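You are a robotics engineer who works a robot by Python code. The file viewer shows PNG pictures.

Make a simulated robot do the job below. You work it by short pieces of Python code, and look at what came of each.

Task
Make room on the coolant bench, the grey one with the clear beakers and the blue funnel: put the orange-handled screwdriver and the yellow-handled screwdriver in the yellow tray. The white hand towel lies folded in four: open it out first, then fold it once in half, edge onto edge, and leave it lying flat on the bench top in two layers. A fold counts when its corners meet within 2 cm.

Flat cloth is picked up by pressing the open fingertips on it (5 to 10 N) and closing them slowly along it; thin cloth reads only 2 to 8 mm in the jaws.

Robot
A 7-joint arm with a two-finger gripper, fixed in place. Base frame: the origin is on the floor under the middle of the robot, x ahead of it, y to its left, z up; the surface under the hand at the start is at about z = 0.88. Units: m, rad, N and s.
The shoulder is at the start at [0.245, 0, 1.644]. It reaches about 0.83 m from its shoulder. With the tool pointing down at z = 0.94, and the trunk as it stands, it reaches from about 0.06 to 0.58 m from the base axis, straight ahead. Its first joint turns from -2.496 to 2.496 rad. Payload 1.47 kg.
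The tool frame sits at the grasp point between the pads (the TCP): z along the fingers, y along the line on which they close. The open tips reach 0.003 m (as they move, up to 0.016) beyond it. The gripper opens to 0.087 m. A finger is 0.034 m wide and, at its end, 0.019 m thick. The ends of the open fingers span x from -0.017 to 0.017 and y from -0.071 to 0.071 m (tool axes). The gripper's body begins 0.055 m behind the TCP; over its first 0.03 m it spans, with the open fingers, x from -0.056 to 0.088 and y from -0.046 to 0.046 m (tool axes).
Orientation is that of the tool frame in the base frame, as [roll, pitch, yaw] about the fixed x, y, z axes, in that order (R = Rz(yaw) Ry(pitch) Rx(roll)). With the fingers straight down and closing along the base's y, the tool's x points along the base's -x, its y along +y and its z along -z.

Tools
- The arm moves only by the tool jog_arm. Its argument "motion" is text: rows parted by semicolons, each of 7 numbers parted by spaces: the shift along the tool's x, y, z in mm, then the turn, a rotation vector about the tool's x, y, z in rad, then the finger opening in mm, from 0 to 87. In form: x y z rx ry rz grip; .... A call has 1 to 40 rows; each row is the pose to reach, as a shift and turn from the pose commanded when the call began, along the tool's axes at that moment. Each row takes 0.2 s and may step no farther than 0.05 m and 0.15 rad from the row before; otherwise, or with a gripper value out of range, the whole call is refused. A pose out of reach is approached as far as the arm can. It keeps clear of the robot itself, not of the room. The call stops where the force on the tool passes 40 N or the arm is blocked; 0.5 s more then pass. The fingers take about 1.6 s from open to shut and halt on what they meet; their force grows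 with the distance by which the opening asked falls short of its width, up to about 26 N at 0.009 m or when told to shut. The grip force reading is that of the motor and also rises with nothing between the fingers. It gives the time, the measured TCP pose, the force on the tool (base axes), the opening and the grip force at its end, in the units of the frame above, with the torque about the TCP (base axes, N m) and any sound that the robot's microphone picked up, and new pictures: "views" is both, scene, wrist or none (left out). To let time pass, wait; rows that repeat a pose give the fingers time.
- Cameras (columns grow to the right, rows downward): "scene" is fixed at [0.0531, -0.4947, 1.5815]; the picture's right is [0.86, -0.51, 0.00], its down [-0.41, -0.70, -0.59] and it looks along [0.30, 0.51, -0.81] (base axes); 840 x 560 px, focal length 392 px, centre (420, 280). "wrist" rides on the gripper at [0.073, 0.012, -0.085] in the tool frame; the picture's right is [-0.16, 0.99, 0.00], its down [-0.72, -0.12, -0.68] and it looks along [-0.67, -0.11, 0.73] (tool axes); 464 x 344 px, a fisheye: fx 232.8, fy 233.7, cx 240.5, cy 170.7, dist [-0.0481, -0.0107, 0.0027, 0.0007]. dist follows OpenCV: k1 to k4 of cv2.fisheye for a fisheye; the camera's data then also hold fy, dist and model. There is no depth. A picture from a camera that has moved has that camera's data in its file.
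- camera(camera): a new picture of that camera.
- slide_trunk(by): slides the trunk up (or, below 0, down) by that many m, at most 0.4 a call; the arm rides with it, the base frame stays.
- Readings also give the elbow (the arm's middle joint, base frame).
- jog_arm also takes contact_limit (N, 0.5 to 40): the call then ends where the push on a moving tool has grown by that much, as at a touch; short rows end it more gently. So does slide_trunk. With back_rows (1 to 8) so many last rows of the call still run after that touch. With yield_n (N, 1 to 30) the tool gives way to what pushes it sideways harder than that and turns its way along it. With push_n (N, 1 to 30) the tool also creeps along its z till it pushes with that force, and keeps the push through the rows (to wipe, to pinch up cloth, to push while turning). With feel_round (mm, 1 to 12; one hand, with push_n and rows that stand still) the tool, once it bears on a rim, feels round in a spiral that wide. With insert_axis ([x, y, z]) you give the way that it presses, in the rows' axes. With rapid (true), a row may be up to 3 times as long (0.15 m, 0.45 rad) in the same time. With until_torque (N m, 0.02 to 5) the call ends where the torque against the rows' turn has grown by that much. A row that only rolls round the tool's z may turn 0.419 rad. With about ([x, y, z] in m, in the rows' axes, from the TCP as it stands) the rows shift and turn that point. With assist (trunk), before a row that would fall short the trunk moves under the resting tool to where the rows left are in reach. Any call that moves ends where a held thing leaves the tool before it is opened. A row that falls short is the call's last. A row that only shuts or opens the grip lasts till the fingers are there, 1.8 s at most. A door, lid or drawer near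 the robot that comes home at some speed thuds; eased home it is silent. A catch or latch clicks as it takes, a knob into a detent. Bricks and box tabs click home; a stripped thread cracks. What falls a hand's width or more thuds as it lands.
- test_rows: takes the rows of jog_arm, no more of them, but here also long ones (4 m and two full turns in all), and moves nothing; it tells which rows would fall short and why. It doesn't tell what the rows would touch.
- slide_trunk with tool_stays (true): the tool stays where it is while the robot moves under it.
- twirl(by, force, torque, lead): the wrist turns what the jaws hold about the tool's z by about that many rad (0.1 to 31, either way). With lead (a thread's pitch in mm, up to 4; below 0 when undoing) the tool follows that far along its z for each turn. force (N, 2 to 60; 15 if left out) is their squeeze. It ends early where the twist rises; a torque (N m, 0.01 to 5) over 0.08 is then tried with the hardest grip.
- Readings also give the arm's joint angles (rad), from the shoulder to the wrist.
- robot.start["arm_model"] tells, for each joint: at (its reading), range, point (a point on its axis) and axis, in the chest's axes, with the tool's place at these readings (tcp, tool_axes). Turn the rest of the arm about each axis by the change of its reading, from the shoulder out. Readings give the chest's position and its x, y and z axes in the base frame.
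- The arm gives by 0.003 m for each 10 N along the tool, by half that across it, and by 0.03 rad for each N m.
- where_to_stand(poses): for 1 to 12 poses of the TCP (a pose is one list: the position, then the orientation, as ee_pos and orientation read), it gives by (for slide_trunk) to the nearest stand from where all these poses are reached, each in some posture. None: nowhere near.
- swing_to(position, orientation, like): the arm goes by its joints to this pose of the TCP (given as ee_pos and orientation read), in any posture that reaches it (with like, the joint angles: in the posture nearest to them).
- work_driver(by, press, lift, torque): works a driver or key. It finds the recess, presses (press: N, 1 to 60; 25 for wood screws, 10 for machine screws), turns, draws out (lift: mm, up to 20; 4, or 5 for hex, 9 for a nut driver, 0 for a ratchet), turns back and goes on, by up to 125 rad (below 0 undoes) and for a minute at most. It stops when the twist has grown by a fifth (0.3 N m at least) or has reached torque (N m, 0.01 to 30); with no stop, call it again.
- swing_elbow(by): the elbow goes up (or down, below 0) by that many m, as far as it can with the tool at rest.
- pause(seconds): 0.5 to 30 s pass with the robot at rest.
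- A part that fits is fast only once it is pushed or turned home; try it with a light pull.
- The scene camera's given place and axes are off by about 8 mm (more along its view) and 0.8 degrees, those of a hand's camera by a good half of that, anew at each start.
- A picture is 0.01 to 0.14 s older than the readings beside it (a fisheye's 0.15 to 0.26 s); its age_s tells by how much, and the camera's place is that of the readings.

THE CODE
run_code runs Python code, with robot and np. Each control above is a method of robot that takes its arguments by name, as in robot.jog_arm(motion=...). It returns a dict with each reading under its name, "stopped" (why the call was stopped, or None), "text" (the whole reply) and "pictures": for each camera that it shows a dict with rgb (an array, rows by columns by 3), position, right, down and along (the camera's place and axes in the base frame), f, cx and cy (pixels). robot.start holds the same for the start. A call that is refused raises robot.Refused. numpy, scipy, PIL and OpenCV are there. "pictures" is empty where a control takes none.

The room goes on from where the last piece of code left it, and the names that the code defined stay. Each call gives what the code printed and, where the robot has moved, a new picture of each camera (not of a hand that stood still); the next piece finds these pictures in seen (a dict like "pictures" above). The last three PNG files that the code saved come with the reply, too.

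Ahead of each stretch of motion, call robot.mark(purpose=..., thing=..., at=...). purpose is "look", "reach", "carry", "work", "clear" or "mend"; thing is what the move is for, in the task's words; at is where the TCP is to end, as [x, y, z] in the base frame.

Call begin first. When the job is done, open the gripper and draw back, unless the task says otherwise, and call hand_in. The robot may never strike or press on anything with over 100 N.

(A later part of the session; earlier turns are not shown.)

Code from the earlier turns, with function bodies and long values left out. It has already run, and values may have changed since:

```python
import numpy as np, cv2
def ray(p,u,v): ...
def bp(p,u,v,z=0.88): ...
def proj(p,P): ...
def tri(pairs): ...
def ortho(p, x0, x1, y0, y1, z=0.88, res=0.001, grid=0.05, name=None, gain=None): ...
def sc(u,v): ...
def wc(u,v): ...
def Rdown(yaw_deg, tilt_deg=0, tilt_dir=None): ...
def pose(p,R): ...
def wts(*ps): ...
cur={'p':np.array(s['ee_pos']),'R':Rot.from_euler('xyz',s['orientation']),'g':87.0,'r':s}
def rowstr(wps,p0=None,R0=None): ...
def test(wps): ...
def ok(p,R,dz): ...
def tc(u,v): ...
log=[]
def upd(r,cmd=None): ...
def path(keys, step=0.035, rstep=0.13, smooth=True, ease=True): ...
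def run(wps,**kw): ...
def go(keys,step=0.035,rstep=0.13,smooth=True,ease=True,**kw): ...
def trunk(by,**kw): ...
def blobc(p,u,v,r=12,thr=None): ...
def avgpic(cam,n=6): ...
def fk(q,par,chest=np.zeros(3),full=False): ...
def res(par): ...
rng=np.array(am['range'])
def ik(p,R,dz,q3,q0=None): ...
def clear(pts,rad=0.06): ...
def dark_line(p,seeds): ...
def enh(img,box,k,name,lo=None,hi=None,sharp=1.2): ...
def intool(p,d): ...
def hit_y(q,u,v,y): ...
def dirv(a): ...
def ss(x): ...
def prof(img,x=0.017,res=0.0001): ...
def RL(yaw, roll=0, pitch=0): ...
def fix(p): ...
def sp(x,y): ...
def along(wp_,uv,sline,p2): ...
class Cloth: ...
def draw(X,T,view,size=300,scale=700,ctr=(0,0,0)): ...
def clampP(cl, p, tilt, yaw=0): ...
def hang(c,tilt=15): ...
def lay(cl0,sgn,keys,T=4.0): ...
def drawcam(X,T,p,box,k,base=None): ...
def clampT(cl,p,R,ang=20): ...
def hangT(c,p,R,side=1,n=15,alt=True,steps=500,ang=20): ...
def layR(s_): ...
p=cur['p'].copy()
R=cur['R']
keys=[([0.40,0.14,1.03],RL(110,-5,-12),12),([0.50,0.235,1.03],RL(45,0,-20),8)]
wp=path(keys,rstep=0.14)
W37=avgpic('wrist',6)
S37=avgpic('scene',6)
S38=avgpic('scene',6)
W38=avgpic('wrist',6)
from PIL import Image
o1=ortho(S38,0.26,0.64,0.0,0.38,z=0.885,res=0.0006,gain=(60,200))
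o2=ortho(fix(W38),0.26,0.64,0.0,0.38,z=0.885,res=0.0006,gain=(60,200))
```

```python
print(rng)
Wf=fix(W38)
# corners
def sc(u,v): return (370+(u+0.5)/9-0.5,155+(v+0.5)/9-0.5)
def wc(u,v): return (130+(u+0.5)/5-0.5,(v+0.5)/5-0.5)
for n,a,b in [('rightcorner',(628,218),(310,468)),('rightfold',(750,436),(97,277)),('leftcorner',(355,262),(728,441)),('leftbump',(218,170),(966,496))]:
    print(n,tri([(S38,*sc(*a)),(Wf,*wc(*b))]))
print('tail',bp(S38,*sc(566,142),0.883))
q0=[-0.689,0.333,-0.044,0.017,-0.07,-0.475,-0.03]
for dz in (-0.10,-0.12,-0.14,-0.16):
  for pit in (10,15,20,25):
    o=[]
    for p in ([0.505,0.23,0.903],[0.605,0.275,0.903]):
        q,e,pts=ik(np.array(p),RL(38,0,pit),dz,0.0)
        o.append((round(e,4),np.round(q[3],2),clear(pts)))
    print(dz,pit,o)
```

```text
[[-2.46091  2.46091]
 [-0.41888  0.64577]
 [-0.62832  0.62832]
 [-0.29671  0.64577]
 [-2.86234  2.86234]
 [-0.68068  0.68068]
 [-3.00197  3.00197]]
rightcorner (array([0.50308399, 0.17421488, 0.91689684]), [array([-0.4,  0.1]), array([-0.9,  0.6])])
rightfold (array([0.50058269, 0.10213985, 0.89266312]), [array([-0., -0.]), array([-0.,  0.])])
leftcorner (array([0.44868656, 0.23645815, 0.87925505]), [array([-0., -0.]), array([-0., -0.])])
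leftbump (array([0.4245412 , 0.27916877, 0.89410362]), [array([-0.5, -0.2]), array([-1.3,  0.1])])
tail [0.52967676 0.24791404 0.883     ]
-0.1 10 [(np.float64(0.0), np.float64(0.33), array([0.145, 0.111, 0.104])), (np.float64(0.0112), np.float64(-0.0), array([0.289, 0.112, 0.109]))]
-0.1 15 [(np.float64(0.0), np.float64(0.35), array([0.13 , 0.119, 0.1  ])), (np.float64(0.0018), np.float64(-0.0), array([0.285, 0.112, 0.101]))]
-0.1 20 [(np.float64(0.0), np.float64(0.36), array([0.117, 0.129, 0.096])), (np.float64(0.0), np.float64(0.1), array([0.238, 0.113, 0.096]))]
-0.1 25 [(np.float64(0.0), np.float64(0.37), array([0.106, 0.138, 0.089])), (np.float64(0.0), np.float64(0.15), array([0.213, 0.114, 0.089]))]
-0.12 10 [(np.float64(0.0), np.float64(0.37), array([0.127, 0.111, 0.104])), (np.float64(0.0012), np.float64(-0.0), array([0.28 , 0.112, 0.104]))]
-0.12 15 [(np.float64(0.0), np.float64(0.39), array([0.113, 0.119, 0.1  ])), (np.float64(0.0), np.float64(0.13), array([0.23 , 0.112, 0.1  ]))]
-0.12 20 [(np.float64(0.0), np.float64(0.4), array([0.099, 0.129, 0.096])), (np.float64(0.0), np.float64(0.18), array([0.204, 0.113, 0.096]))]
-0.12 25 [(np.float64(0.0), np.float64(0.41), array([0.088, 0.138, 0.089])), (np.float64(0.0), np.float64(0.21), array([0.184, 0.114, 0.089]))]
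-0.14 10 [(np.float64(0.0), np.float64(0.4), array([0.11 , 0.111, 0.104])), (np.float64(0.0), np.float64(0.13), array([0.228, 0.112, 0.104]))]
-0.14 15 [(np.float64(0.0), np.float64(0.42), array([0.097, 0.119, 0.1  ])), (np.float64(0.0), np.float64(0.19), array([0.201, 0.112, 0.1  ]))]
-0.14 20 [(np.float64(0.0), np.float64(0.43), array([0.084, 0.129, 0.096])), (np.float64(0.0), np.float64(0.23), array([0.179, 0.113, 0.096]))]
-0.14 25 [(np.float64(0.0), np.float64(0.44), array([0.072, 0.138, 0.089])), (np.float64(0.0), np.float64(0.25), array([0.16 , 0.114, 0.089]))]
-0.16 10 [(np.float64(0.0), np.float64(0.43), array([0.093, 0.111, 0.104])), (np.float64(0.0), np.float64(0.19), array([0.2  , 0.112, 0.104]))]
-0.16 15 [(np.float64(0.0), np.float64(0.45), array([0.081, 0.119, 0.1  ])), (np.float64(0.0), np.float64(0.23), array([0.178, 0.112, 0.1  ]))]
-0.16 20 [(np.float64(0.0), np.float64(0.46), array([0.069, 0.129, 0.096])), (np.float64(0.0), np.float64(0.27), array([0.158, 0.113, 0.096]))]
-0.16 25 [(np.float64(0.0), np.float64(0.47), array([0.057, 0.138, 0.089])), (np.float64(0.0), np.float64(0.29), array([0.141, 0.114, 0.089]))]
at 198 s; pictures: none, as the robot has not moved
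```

```python
robot.mark(purpose='reach',thing='white hand towel',at=[0.507,0.231,0.901])
R1=RL(39,0,15)
r=go([([0.507,0.231,1.04],R1,0)])
r=trunk(-0.125)
print(r['ee_pos'],r['stopped'],r['force'] if 'force' in r else r.keys())
r=run([(np.array([0.507,0.231,0.905]),R1,0),(np.array([0.507,0.231,0.896]),R1,0)],contact_limit=2.5,views='both')
print(r['text'])
```

```text
{'stopped': None, 'time': 199.7, 'ee_pos': [0.5081, 0.2327, 1.0399], 'orientation': [3.141, 0.263, -2.46], 'wrist_force': [0.0, -0.2, 0.2], 'opening': 0.0, 'gripper_force': 18.4, 'elbow': [0.4568, 0.1413, 1.3942], 'joint angles': [0.216, 0.468, -0.641, -0.29, -1.162, -0.091, 1.477], 'chest position': [-0.0004, -0.0, 1.5587]}
['ft_torque: [-0.06, 0.02, -0.02]', "joints allow a turn about the tool's z of: [1.396, -4.363]"]
{'stopped': None, 'time': 201.9, 'ee_pos': [0.5086, 0.2334, 0.915], 'orientation': [3.139, 0.264, -2.46], 'wrist_force': [-0.3, -1.1, 0.1], 'opening': 0.0, 'gripper_force': 18.1, 'elbow': [0.4576, 0.138, 1.2697], 'joint angles': [0.218, 0.466, -0.639, -0.29, -1.166, -0.093, 1.471], 'chest position': [-0.0008, -0.0003, 1.4358]}
['ft_torque: [0.01, 0.0, 0.0]']
[0.5086, 0.2334, 0.915] None dict_keys(['stopped', 'text', 'time', 'ee_pos', 'orientation', 'wrist_force', 'ft_torque', 'opening', 'gripper_force', 'joint angles', 'elbow', 'trunk travel left (down, up)', 'chest position', 'chest axes', 'pictures'])
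{'stopped': "stopped in row 2: the force on the tool changed by as much as was asked; the commanded pose now lies on the row's line, as far along as the tool got", 'time': 203.5, 'ee_pos': [0.5047, 0.2317, 0.8986], 'orientation': [3.139, 0.263, -2.46], 'wrist_force': [0.5, -0.1, 1.5], 'opening': 0.0, 'gripper_force': 18.2, 'elbow': [0.4601, 0.1308, 1.2468], 'joint angles': [0.257, 0.421, -0.593, -0.271, -1.29, -0.117, 1.421], 'chest position': [-0.0006, -0.0003, 1.4359]}
['ft_torque: [-0.01, 0.0, -0.03]', "joints allow a turn about the tool's z of: [1.745, -4.538]", "stopped in row 2: the force on the tool changed by as much as was asked; the commanded pose now lies on the row's line, as far along as the tool got"]
time: 203.5
ee_pos: [0.5047, 0.2317, 0.8986]
orientation: [3.139, 0.263, -2.46]
wrist_force: [0.5, -0.1, 1.5]
ft_torque: [-0.01, 0.0, -0.03]
opening: 0.0
gripper_force: 18.2
joint angles: [0.257, 0.421, -0.593, -0.271, -1.29, -0.117, 1.421]
elbow: [0.4601, 0.1308, 1.2468]
joints allow a turn about the tool's z of: [1.745, -4.538]
trunk travel left (down, up): [-0.81, 0.43]
chest position: [-0.0006, -0.0003, 1.4359]
chest axes: [[1.0, 0.0, 0.0001], [0.0, 1.0, 0.0], [-0.0001, 0.0, 1.0]]
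stopped in row 2: the force on the tool changed by as much as was asked; the commanded pose now lies on the row's line, as far along as the tool got
at 203 s; pictures: scene, wrist
```

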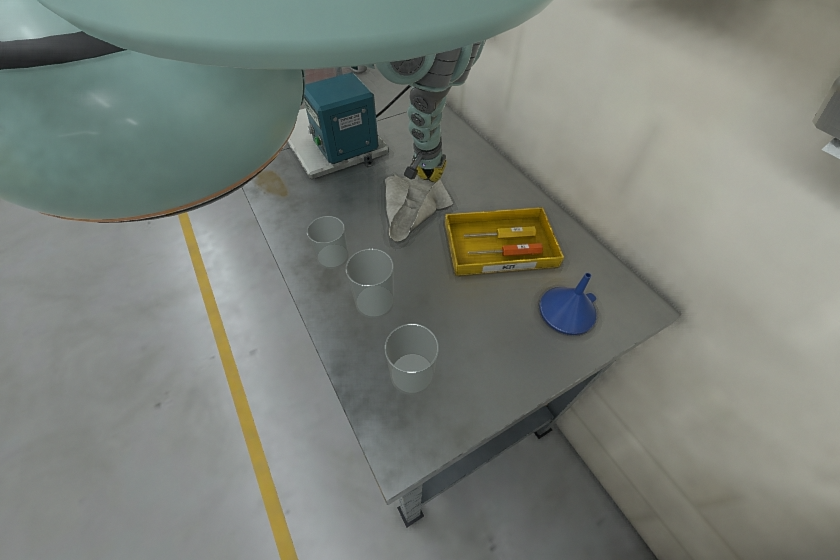

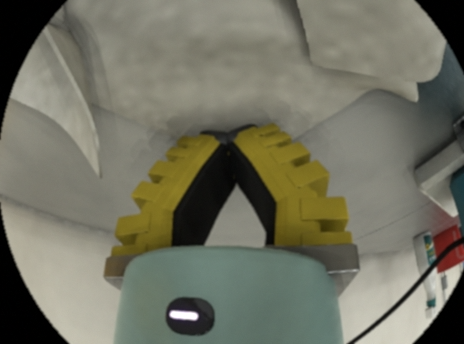

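```python
W39=avgpic('wrist',4)
p0=cur['p'].copy(); p1=np.array([0.602,0.276,p0[2]])
fr=[0,0.0,0.22,0.46,0.68,0.84,0.94,1.0]
wps=[(p0+(p1-p0)*f,RL(39-3*f,0,15),0) for f in fr]
t=test(wps); print(t)
if 'short' not in t or 'no row' in t.lower():
    robot.mark(purpose='work',thing='white hand towel',at=p1.tolist())
    r=run(wps,push_n=3.0)
    S40=avgpic('scene',5)
    enh(S40['rgb'],(375,135,495,255),8,'a.png')
    ortho(S40,0.28,0.68,0.0,0.40,z=0.885,res=0.0005,gain=(60,200),name='b.png')
```

```text
every row is in reach
{'stopped': None, 'time': 205.6, 'ee_pos': [0.6024, 0.275, 0.9003], 'orientation': [-3.138, 0.255, -2.508], 'wrist_force': [0.1, 0.4, 0.1], 'opening': 0.0, 'gripper_force': 18.4, 'elbow': [0.4784, 0.1579, 1.2176], 'joint angles': [-0.246, 0.358, -0.234, -0.063, -0.377, -0.213, 0.279], 'chest position': [-0.0007, -0.0003, 1.4359]}
['ft_torque: [0.01, -0.02, 0.0]', "joints allow a turn about the tool's z of: [2.967, -3.316]"]
at 206 s; pictures: scene, wrist, a.png, b.png
```

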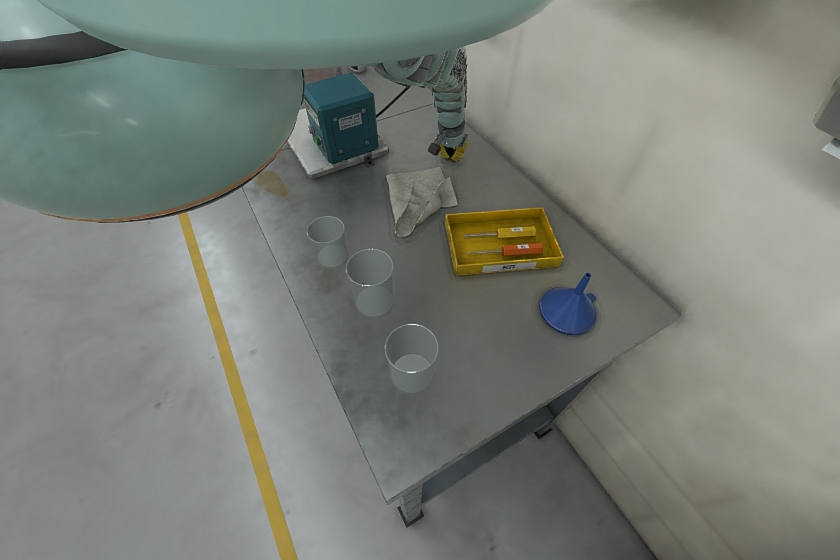

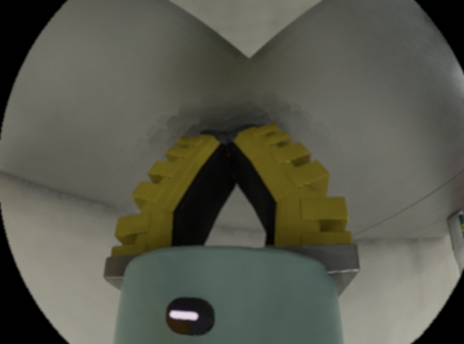

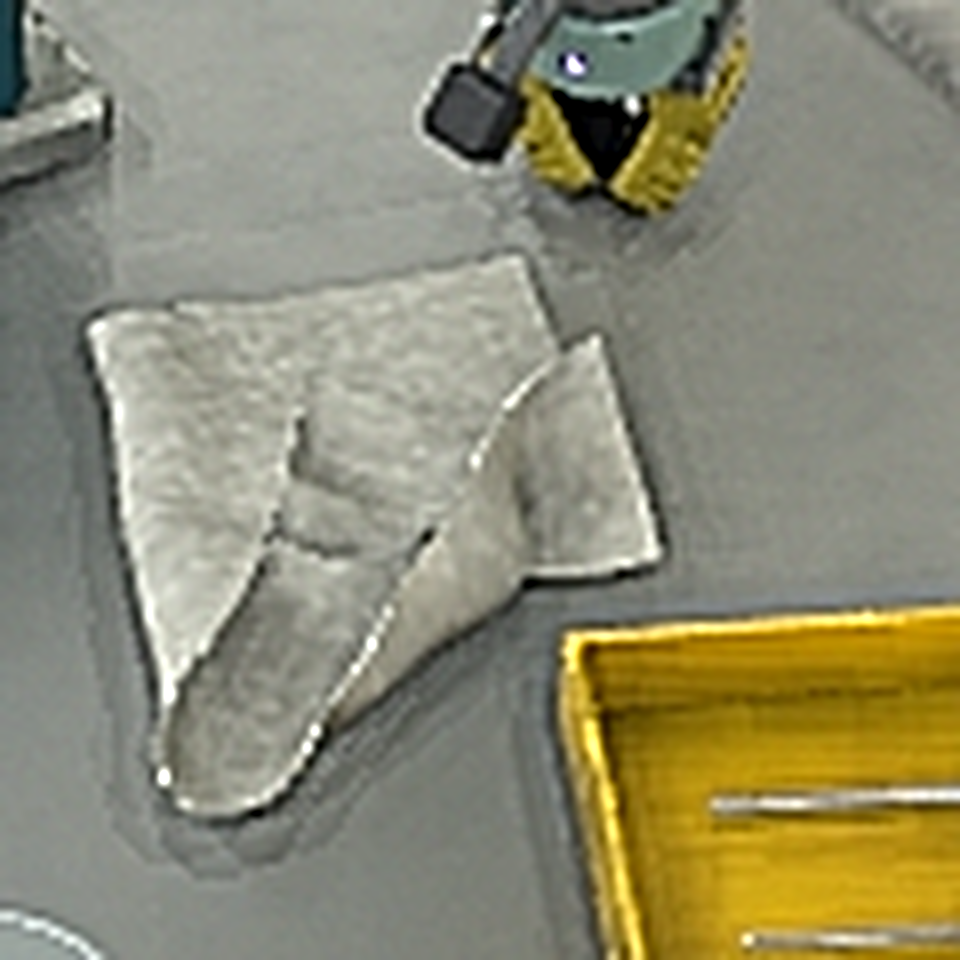

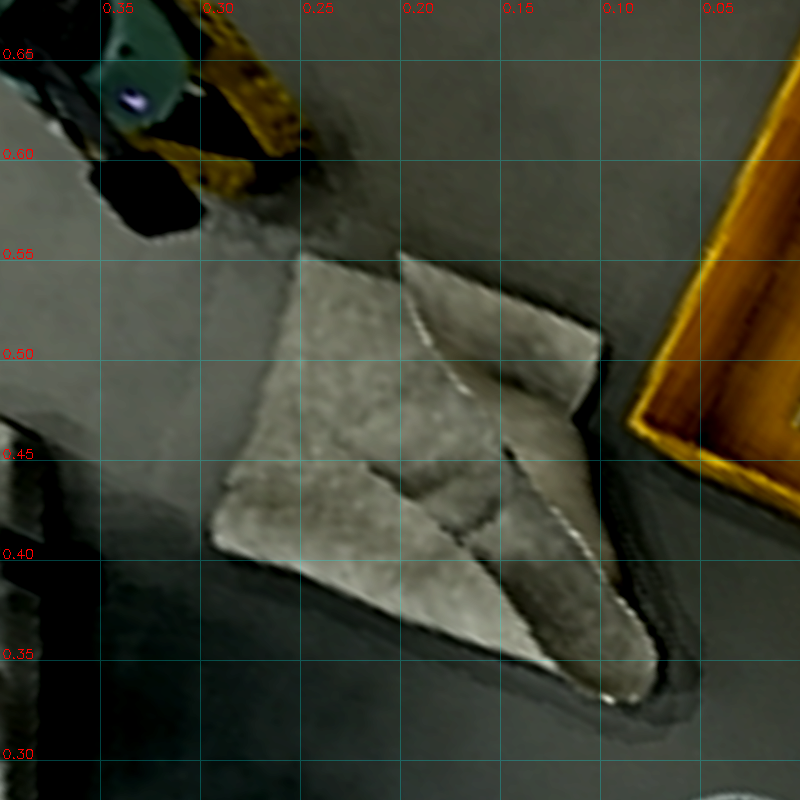

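```python
robot.mark(purpose='mend',thing='white hand towel',at=[0.523,0.2335,0.899])
R1=RL(33,0,12)
r=go([([0.585,0.266,0.915],RL(35,0,14),0),([0.535,0.239,0.915],R1,0),([0.523,0.2335,0.908],R1,0)],step=0.025)
r=run([(np.array([0.523,0.2335,0.894]),R1,0)],contact_limit=3.5)
p0=cur['p'].copy(); p1=np.array([0.610,0.2635,p0[2]])
fr=[0,0]+list(np.linspace(0,1,11)[1:])+[1]
wps=[(p0+(p1-p0)*f,RL(33,0,12+3*f),0) for f in fr]
t=test(wps); print(t)
if t.startswith('every'):
    robot.mark(purpose='work',thing='white hand towel',at=p1.tolist())
    r=run(wps,push_n=6.0)
    S41=avgpic('scene',5); W41=avgpic('wrist',4)
    enh(S41['rgb'],(385,130,505,250),8,'a.png')
    ortho(S41,0.28,0.68,0.0,0.40,z=0.885,res=0.0005,gain=(60,200),name='b.png')
```

```text
{'stopped': None, 'time': 207.1, 'ee_pos': [0.5255, 0.2304, 0.9085], 'orientation': [3.137, 0.219, -2.572], 'wrist_force': [0.2, 1.3, -0.6], 'opening': 0.0, 'gripper_force': 18.2, 'elbow': [0.469, 0.134, 1.253], 'joint angles': [0.208, 0.433, -0.565, -0.248, -0.92, -0.131, 1.161], 'chest position': [0.0, -0.0003, 1.4349]}
['ft_torque: [0.06, -0.02, 0.0]', "joints allow a turn about the tool's z of: [2.094, -4.363]"]
{'stopped': "stopped in row 1: the force on the tool changed by as much as was asked; the commanded pose now lies on the row's line, as far along as the tool got", 'time': 208.5, 'ee_pos': [0.5223, 0.2338, 0.8985], 'orientation': [3.141, 0.21, -2.566], 'wrist_force': [0.1, 0.2, 2.1], 'opening': 0.0, 'gripper_force': 17.1, 'elbow': [0.4661, 0.1311, 1.2447], 'joint angles': [0.176, 0.41, -0.525, -0.232, -0.956, -0.141, 1.121], 'chest position': [0.0001, -0.0002, 1.4349]}
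['ft_torque: [-0.02, 0.03, 0.04]', "joints allow a turn about the tool's z of: [2.443, -4.363]", "stopped in row 1: the force on the tool changed by as much as was asked; the commanded pose now lies on the row's line, as far along as the tool got"]
every row is in reach
{'stopped': None, 'time': 211.3, 'ee_pos': [0.6088, 0.2627, 0.8989], 'orientation': [-3.138, 0.257, -2.567], 'wrist_force': [-1.2, 0.2, 1.1], 'opening': 0.0, 'gripper_force': 17.7, 'elbow': [0.4734, 0.145, 1.2047], 'joint angles': [-0.169, 0.323, -0.257, -0.019, -0.433, -0.244, 0.286], 'chest position': [0.0001, -0.0003, 1.4349]}
['ft_torque: [0.01, 0.04, -0.01]', "joints allow a turn about the tool's z of: [2.793, -3.316]"]
at 212 s; pictures: scene, wrist, a.png, b.png
```

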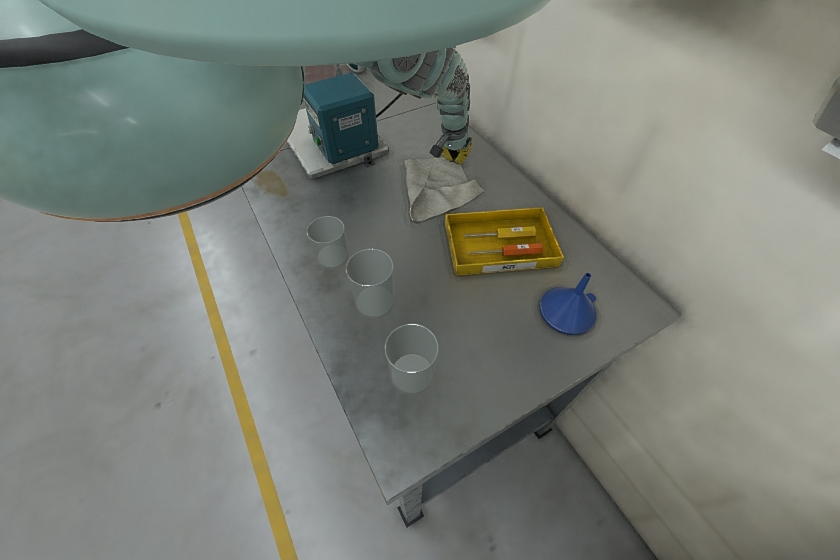

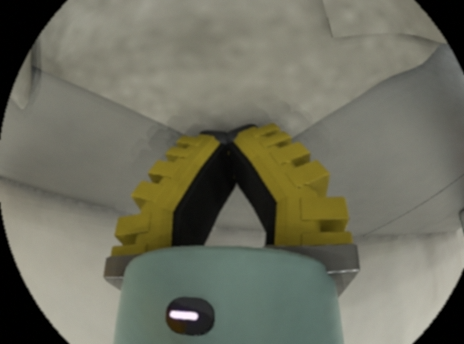

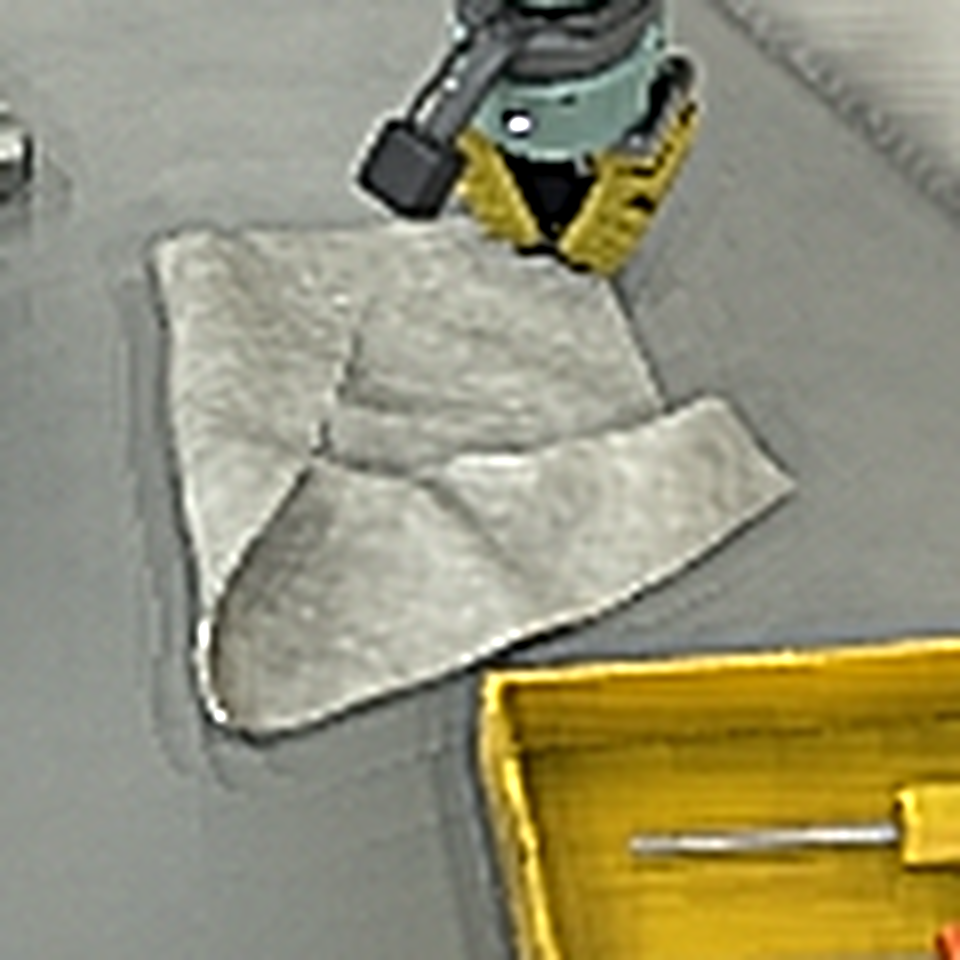

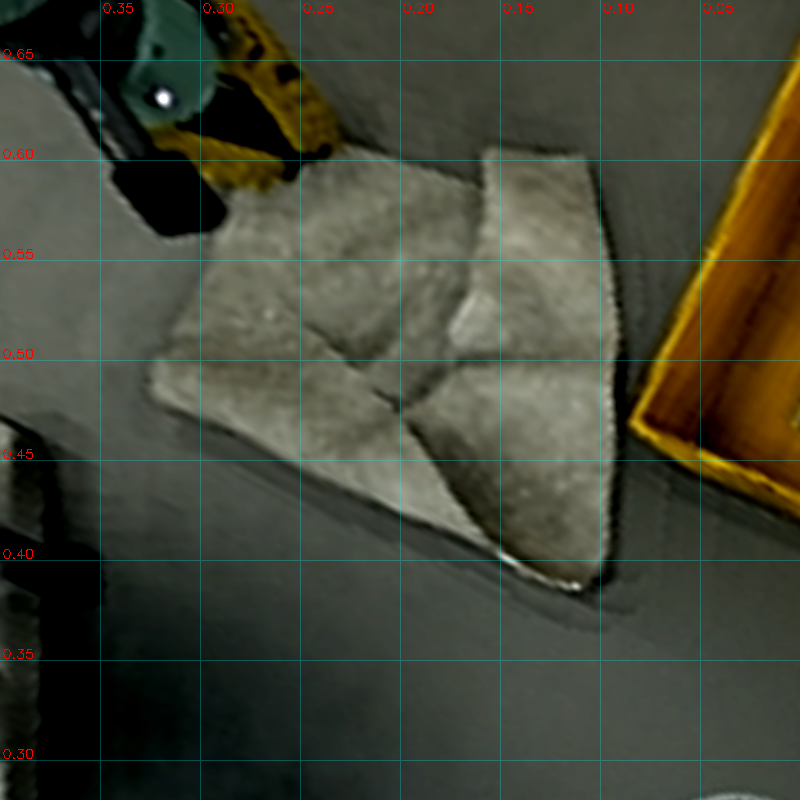

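```python
W41=avgpic('wrist',8)
enh(W41['rgb'],(0,0,140,150),6,'a.png')
enh(W41['rgb'],(290,0,464,130),6,'c.png')
ortho(fix(W41),0.45,0.70,0.05,0.38,z=0.884,res=0.0004,gain=(60,200),name='b.png');
```

```text
at 212 s; pictures: a.png, c.png, b.png
```

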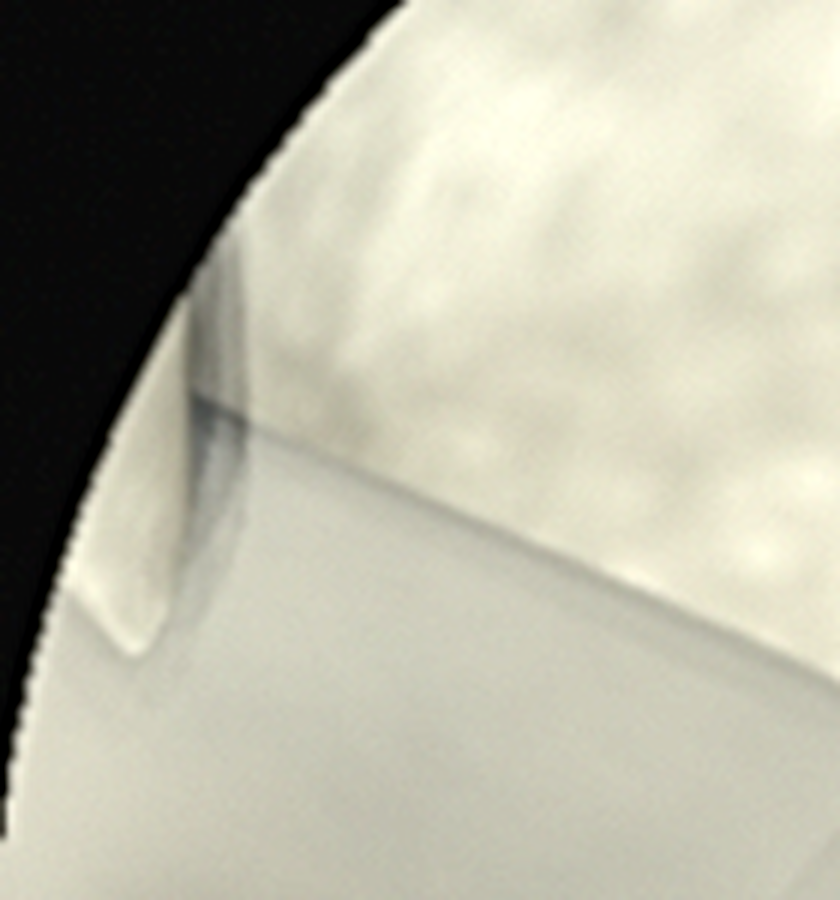

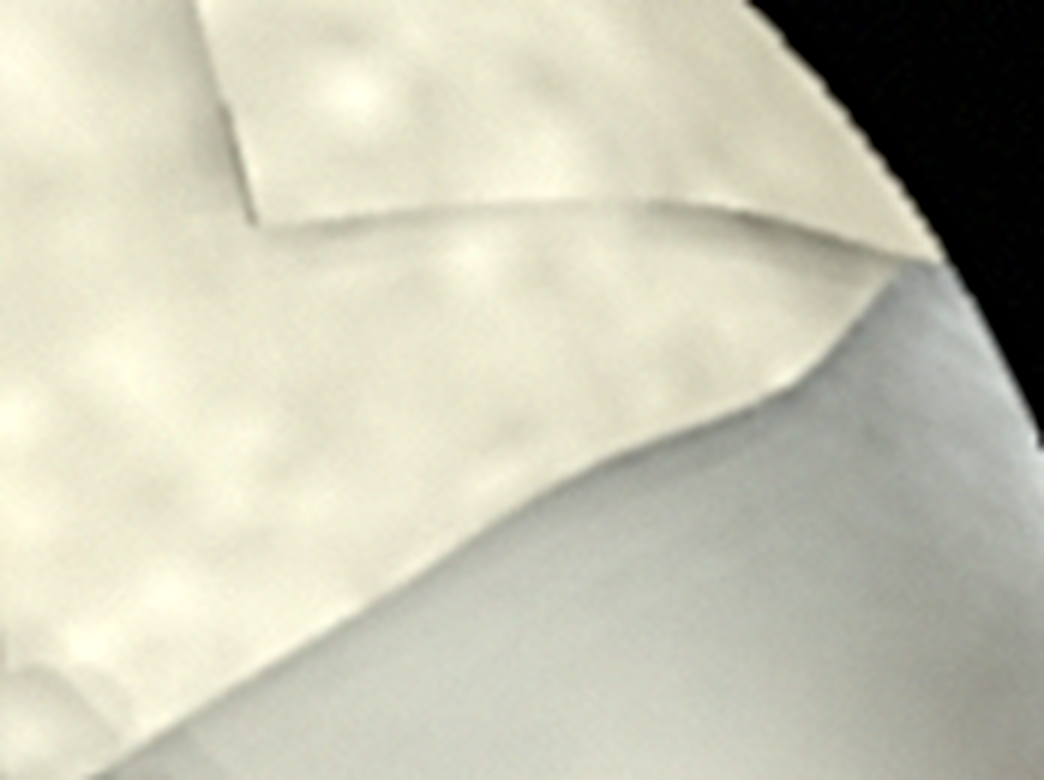

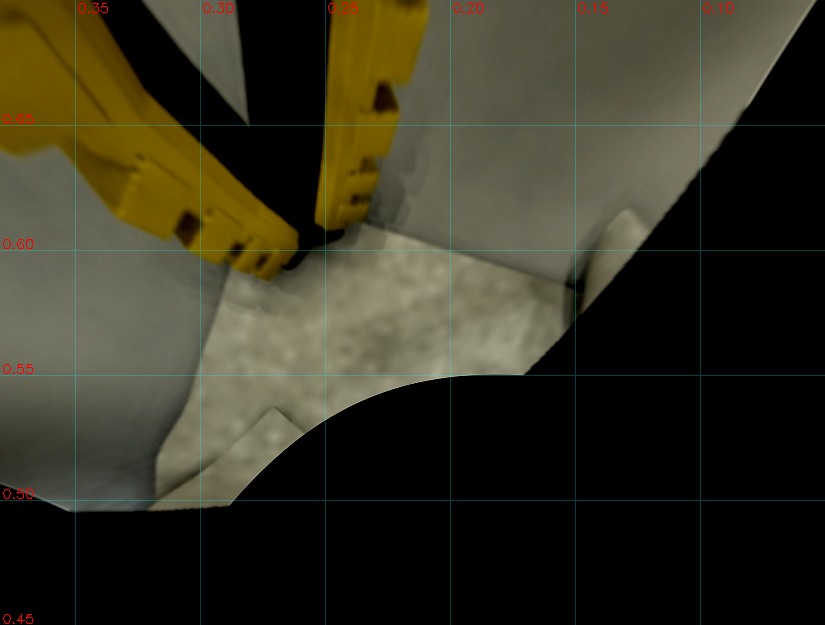

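```python
robot.mark(purpose='reach',thing='white hand towel',at=[0.535,0.145,0.99])
keys=[([0.605,0.26,0.925],RL(30,0,14),0),([0.57,0.20,0.975],RL(5,0,0),15),([0.535,0.145,0.99],RL(-22,0,-14),30)]
wps=path(keys); print(test(wps))
r=run(wps)
S42=avgpic('scene',6); W42=avgpic('wrist',6)
o1=ortho(S42,0.34,0.68,0.02,0.38,z=0.884,res=0.0006,gain=(60,200))
o2=ortho(fix(W42),0.34,0.68,0.02,0.38,z=0.884,res=0.0006,gain=(60,200))
Image.fromarray(np.hstack([o1,o2])).save('b.png')
enh(W42['rgb'],(110,0,430,190),4,'c.png');
```

```text
every row is in reach
{'stopped': None, 'time': 214.7, 'ee_pos': [0.5356, 0.1449, 0.9884], 'orientation': [3.139, -0.244, 2.763], 'wrist_force': [0.9, -0.8, 0.8], 'opening': 0.0312, 'gripper_force': 4.8, 'elbow': [0.5185, 0.0782, 1.3324], 'joint angles': [0.433, 0.576, -0.621, -0.258, 0.553, -0.257, 0.742], 'chest position': [0.0003, 0.0007, 1.4365]}
['ft_torque: [-0.01, 0.02, -0.01]', "joints allow a turn about the tool's z of: [2.269, -3.665]"]
at 215 s; pictures: scene, wrist, b.png, c.png
```

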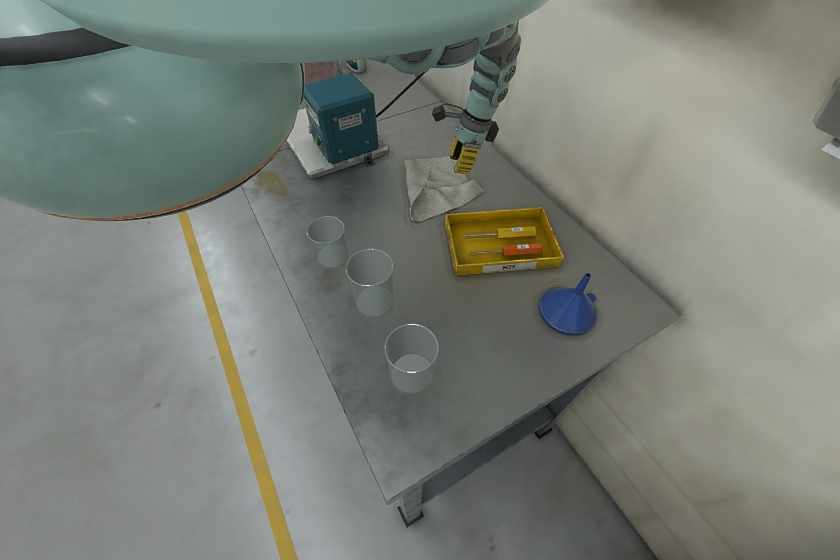

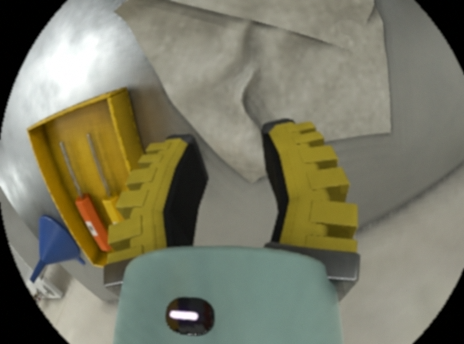

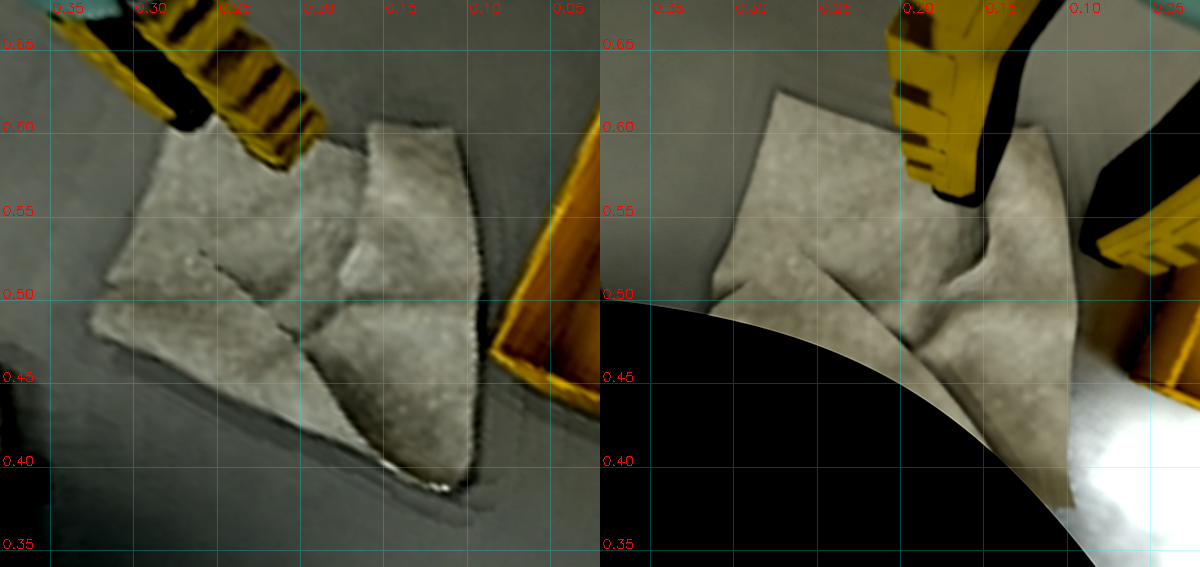

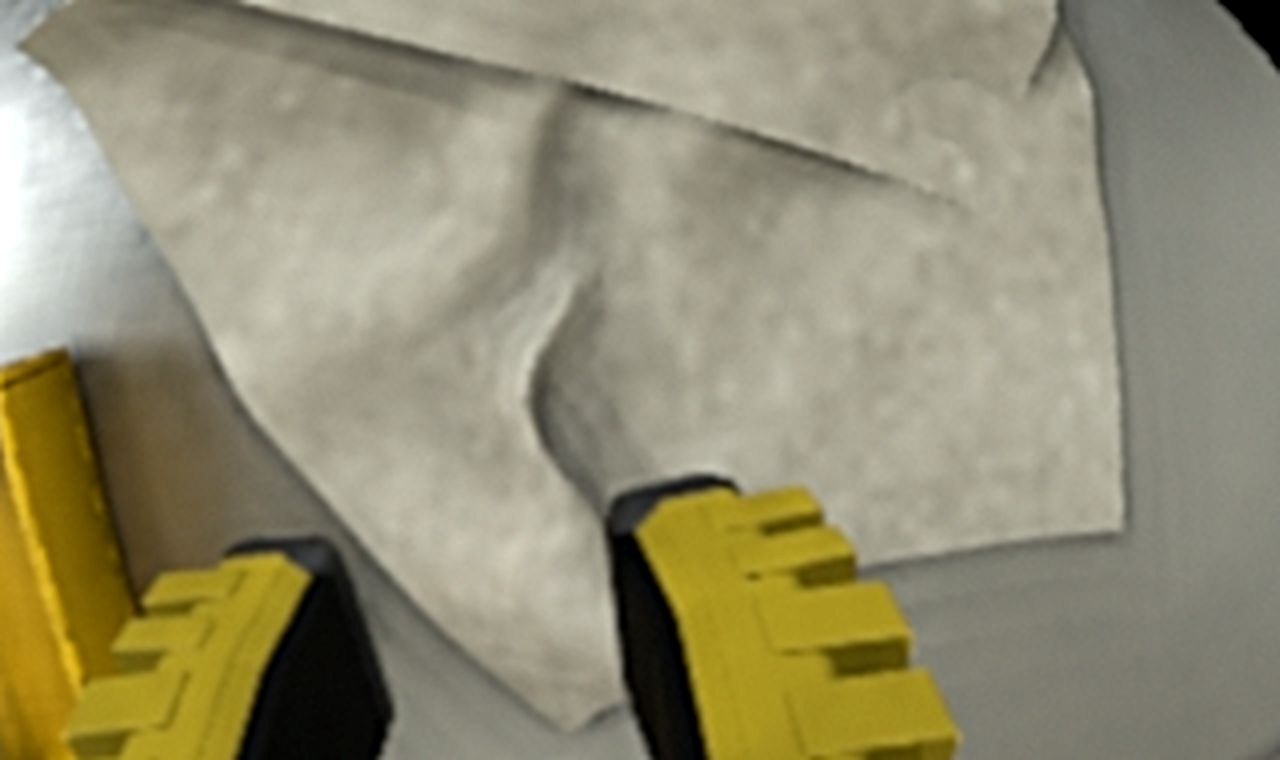

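```python
print(len(log), type(log[0]))
for l in log:
    if isinstance(l,dict) and 'ee_pos' in l and l['ee_pos'][2]<0.915:
        print(l['time'],l['ee_pos'],np.round(l['orientation'],2),l['opening'],l['wrist_force'],l['gripper_force'],(l['stopped'] or '')[:16])
```

```text
64 <class 'dict'>
7.8 [0.1992, 0.287, 0.905] [ 3.14 -0.   -2.06] 0.0143 [0.1, -1.2, 5.0] 18.7 
12.0 [0.2014, 0.2824, 0.8963] [ 3.14 -0.   -2.06] 0.0421 [0.0, 0.3, -0.1] 4.3 stopped in row 8
13.2 [0.2017, 0.2818, 0.8986] [ 3.14 -0.   -2.06] 0.019 [0.0, -1.2, 5.6] 29.6 
20.4 [0.5487, -0.0976, 0.9037] [-3.14 -0.    2.72] 0.0151 [0.0, -0.2, 0.0] 29.4 stopped in row 5
27.6 [0.3564, 0.2589, 0.8993] [3.14 0.   2.54] 0.0205 [-0.2, -0.7, 5.3] 29.0 
32.5 [0.5694, -0.0533, 0.9031] [-3.14  0.    2.71] 0.0163 [-1.1, -0.1, 0.2] 29.8 stopped in row 5
45.6 [0.6253, 0.3998, 0.905] [ 3.13  0.57 -2.58] 0.0051 [-0.2, -0.2, 1.6] 6.1 stopped in row 1
47.0 [0.6012, 0.3903, 0.9056] [ 3.14  0.58 -2.59] 0.0066 [0.4, 0.6, 1.6] 5.3 
52.4 [0.5528, 0.3069, 0.8996] [ 3.14 -0.    1.94] 0.0066 [0.3, 0.6, 2.5] 6.0 
54.6 [0.5493, 0.314, 0.8982] [3.14 0.   1.3 ] 0.0066 [0.5, 1.5, 2.3] 5.4 
60.0 [0.5844, 0.3298, 0.9119] [ 3.07 -0.01 -3.06] 0.0336 [0.6, 0.9, -0.4] 4.8 
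62.1 [0.5927, 0.331, 0.9008] [ 3.08  0.   -3.05] 0.0336 [0.0, -0.2, 2.1] 4.5 stopped in row 7
63.3 [0.5936, 0.3221, 0.8997] [ 3.06 -0.   -3.05] 0.0177 [0.0, 0.4, 1.8] 5.3 
64.2 [0.595, 0.3175, 0.9006] [ 3.08  0.   -3.06] 0.0095 [0.0, 0.2, 1.2] 5.4 
67.0 [0.5976, 0.3052, 0.9012] [ 3.11  0.   -3.06] 0.046 [1.3, 0.3, 0.8] 3.9 stopped in row 1
68.7 [0.5965, 0.2971, 0.9014] [ 3.12  0.   -3.06] 0.0316 [-0.1, -0.1, 0.1] 4.5 stopped in row 4
74.6 [0.5492, 0.3104, 0.9016] [-3.1  -0.    1.66] 0.0473 [0.7, 0.0, 1.0] 4.4 stopped in row 6
76.0 [0.5588, 0.3105, 0.9029] [-3.09  0.    1.66] 0.0277 [0.5, -0.2, 1.8] 5.2 
77.3 [0.5504, 0.3099, 0.9063] [-3.1   0.    1.66] 0.0036 [0.3, 1.3, 0.1] 7.6 
113.6 [0.5308, 0.2003, 0.9112] [-3.14  0.44 -0.17] 0.0375 [-0.1, 0.1, -0.5] 4.7 
115.8 [0.5311, 0.2004, 0.9116] [-3.14  0.44 -0.17] 0.0 [-0.3, -0.2, 0.8] 20.0 
192.2 [0.3269, 0.0782, 0.9123] [-2.93 -0.09 -0.79] 0.0 [0.1, 0.8, -0.6] 19.6 
203.5 [0.5047, 0.2317, 0.8986] [ 3.14  0.26 -2.46] 0.0 [0.5, -0.1, 1.5] 18.2 stopped in row 2
205.6 [0.6024, 0.275, 0.9003] [-3.14  0.26 -2.51] 0.0 [0.1, 0.4, 0.1] 18.4 
207.1 [0.5255, 0.2304, 0.9085] [ 3.14  0.22 -2.57] 0.0 [0.2, 1.3, -0.6] 18.2 
208.5 [0.5223, 0.2338, 0.8985] [ 3.14  0.21 -2.57] 0.0 [0.1, 0.2, 2.1] 17.1 stopped in row 1
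211.3 [0.6088, 0.2627, 0.8989] [-3.14  0.26 -2.57] 0.0 [-1.2, 0.2, 1.1] 17.7
at 215 s; pictures: none, as the robot has not moved
```

```python
ext=lambda g:0.0165-2.6e-6*(g-15)**2
robot.mark(purpose='reach',thing='white hand towel',at=[0.543,0.145,0.897])
R1=RL(-25,0,0)
r=go([([0.542,0.145,0.94],RL(-25,0,-3),46),([0.543,0.145,0.912],R1,46)],step=0.025)
r=run([(np.array([0.543,0.145,0.892]),R1,46)],contact_limit=4.0)
W43=avgpic('wrist',4)
enh(W43['rgb'],(80,0,400,190),4,'c.png');
```

```text
{'stopped': None, 'time': 216.4, 'ee_pos': [0.5441, 0.1451, 0.9099], 'orientation': [3.136, -0.002, 2.702], 'wrist_force': [-0.3, 0.5, 0.5], 'opening': 0.0471, 'gripper_force': 4.3, 'elbow': [0.5113, 0.1087, 1.2732], 'joint angles': [0.093, 0.492, -0.391, -0.293, -0.197, -0.11, 1.314], 'chest position': [0.0003, 0.0007, 1.4365]}
['ft_torque: [0.0, 0.04, 0.03]', "joints allow a turn about the tool's z of: [1.571, -4.363]"]
{'stopped': "stopped in row 1: the force on the tool changed by as much as was asked; the commanded pose now lies on the row's line, as far along as the tool got", 'time': 217.8, 'ee_pos': [0.5433, 0.1454, 0.8972], 'orientation': [3.139, -0.001, 2.703], 'wrist_force': [-0.2, 0.2, 2.8], 'opening': 0.0471, 'gripper_force': 4.1, 'elbow': [0.5102, 0.097, 1.2573], 'joint angles': [0.145, 0.464, -0.396, -0.267, -0.332, -0.133, 1.386], 'chest position': [0.0, -0.0003, 1.4344]}
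['ft_torque: [-0.07, 0.03, 0.02]', "joints allow a turn about the tool's z of: [1.745, -4.363]", "stopped in row 1: the force on the tool changed by as much as was asked; the commanded pose now lies on the row's line, as far along as the tool got"]
at 218 s; pictures: scene, wrist, c.png
```

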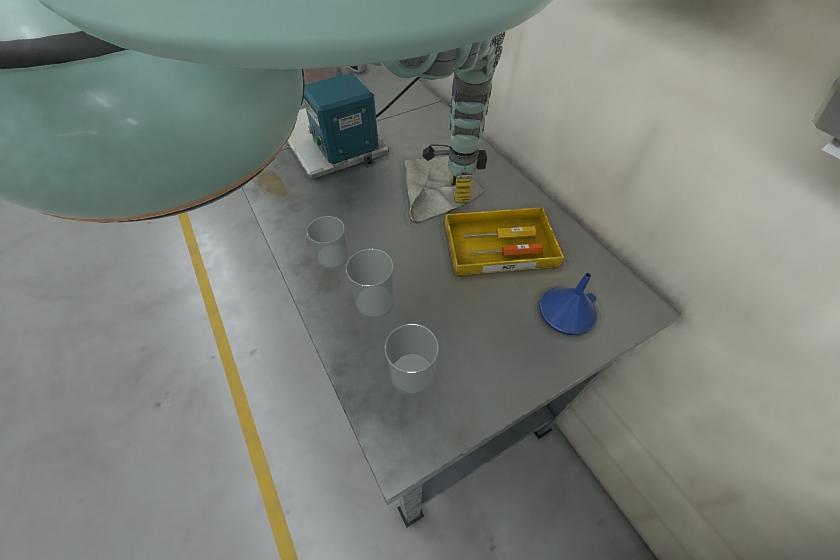

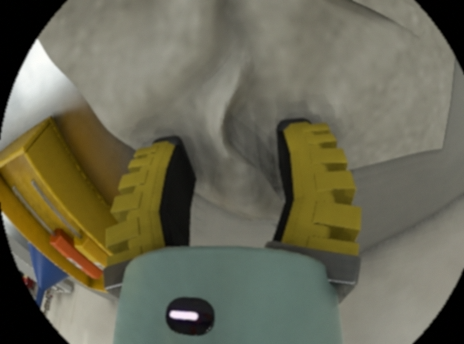

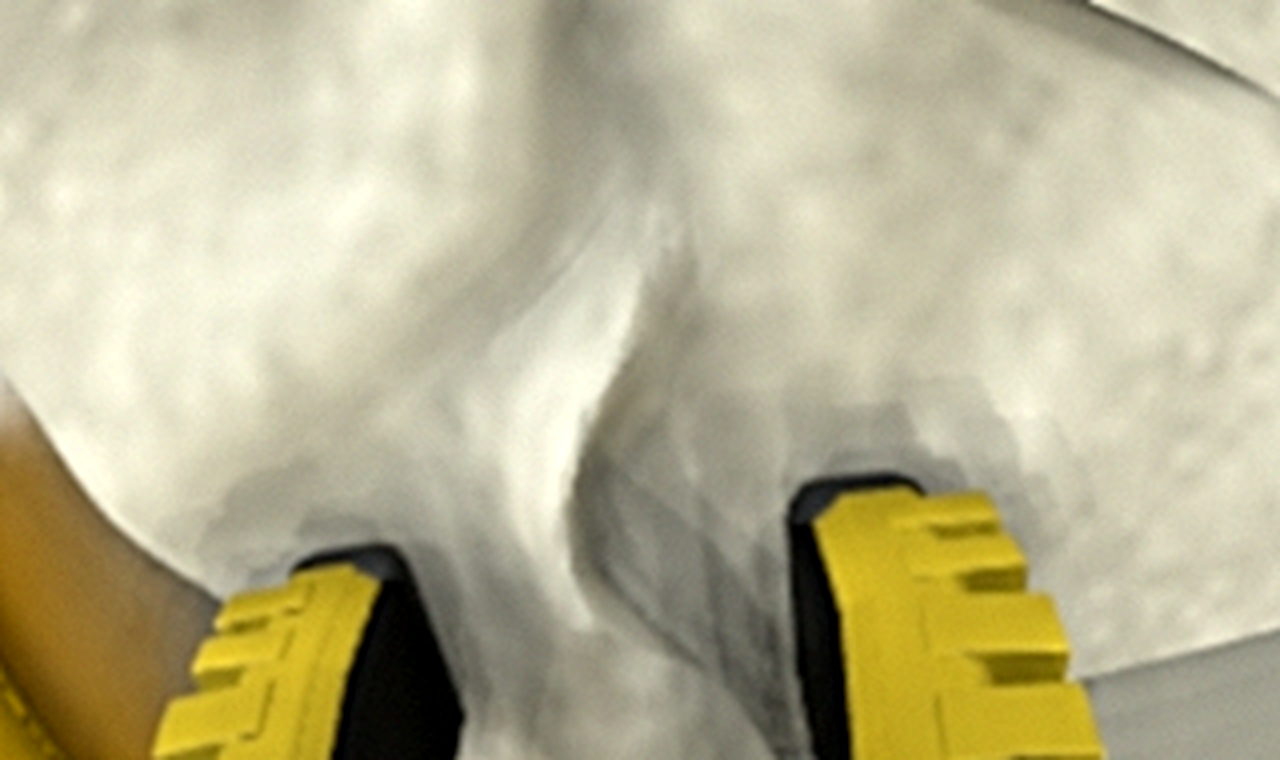

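```python
robot.mark(purpose='work',thing='white hand towel',at=[0.551,0.127,0.886])
def bal(r,yaw):
    F=r['wrist_force'][2]; T=np.array(r['ft_torque'])
    return F,(T@dirv(yaw))/max(F,0.5)
p0=cur['p'].copy()
R2=RL(-25,-1.2,0)
r=run([(p0,R2,46)]*4,push_n=7.0)
print(bal(r,-25), cur['p'])
```

```text
{'stopped': None, 'time': 218.8, 'ee_pos': [0.5436, 0.1452, 0.897], 'orientation': [-3.129, 0.006, 2.711], 'wrist_force': [-0.5, -0.5, 6.6], 'opening': 0.0474, 'gripper_force': 4.6, 'elbow': [0.5119, 0.0998, 1.2546], 'joint angles': [0.129, 0.461, -0.389, -0.26, -0.351, -0.141, 1.395], 'chest position': [0.0002, -0.0002, 1.4345]}
['mean force: [-0.56, -0.18, 6.16]', 'ft_torque: [0.11, -0.11, 0.03]', "joints allow a turn about the tool's z of: [1.745, -4.363]"]
(6.6, np.float64(0.022148767479622494)) [0.5436 0.1452 0.897 ]
at 219 s; pictures: scene, wrist
```

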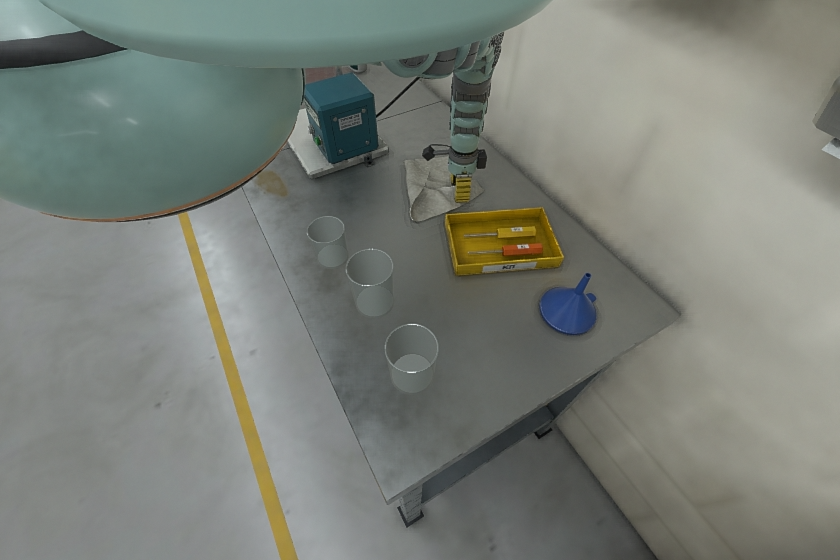

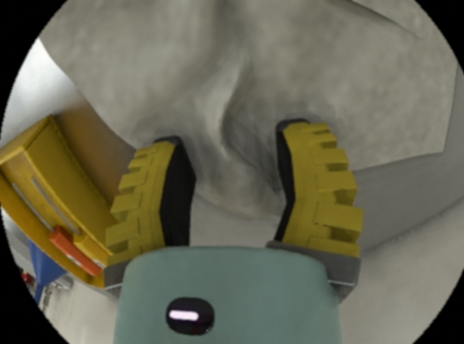

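```python
p0=cur['p'].copy(); R3=RL(-25,-0.45,0)
gs=[46,46]+list(np.linspace(46,87,11)[1:])+[87]
wps=[]
for i,g in enumerate(gs):
    gl=gs[max(i-1,0)]
    f=(gl-46)/41
    wps.append((p0+np.array([0.0085*f,-0.0185*f,ext(gl)-ext(46)-0.0005]),R3,g))
r=run(wps,push_n=9.0)
print(bal(r,-25))
S44=avgpic('scene',6); W44=avgpic('wrist',4)
o1=ortho(S44,0.30,0.68,0.0,0.38,z=0.884,res=0.0006,gain=(60,200))
o2=ortho(fix(W44),0.30,0.68,0.0,0.38,z=0.884,res=0.0006,gain=(60,200))
Image.fromarray(np.hstack([o1,o2])).save('b.png')
enh(S44['rgb'],(385,130,505,250),8,'a.png');
```

```text
{'stopped': None, 'time': 221.8, 'ee_pos': [0.5526, 0.1257, 0.8854], 'orientation': [-3.135, 0.0, 2.706], 'wrist_force': [-2.7, 0.2, 9.2], 'opening': 0.0864, 'gripper_force': 0.0, 'elbow': [0.5146, 0.0868, 1.2471], 'joint angles': [0.145, 0.442, -0.342, -0.248, -0.393, -0.141, 1.319], 'chest position': [0.0002, -0.0001, 1.4346]}
['ft_torque: [0.49, -0.28, 0.1]', "joints allow a turn about the tool's z of: [2.618, -4.363]"]
(9.2, np.float64(0.061133035753842865))
at 222 s; pictures: scene, wrist, b.png, a.png
```

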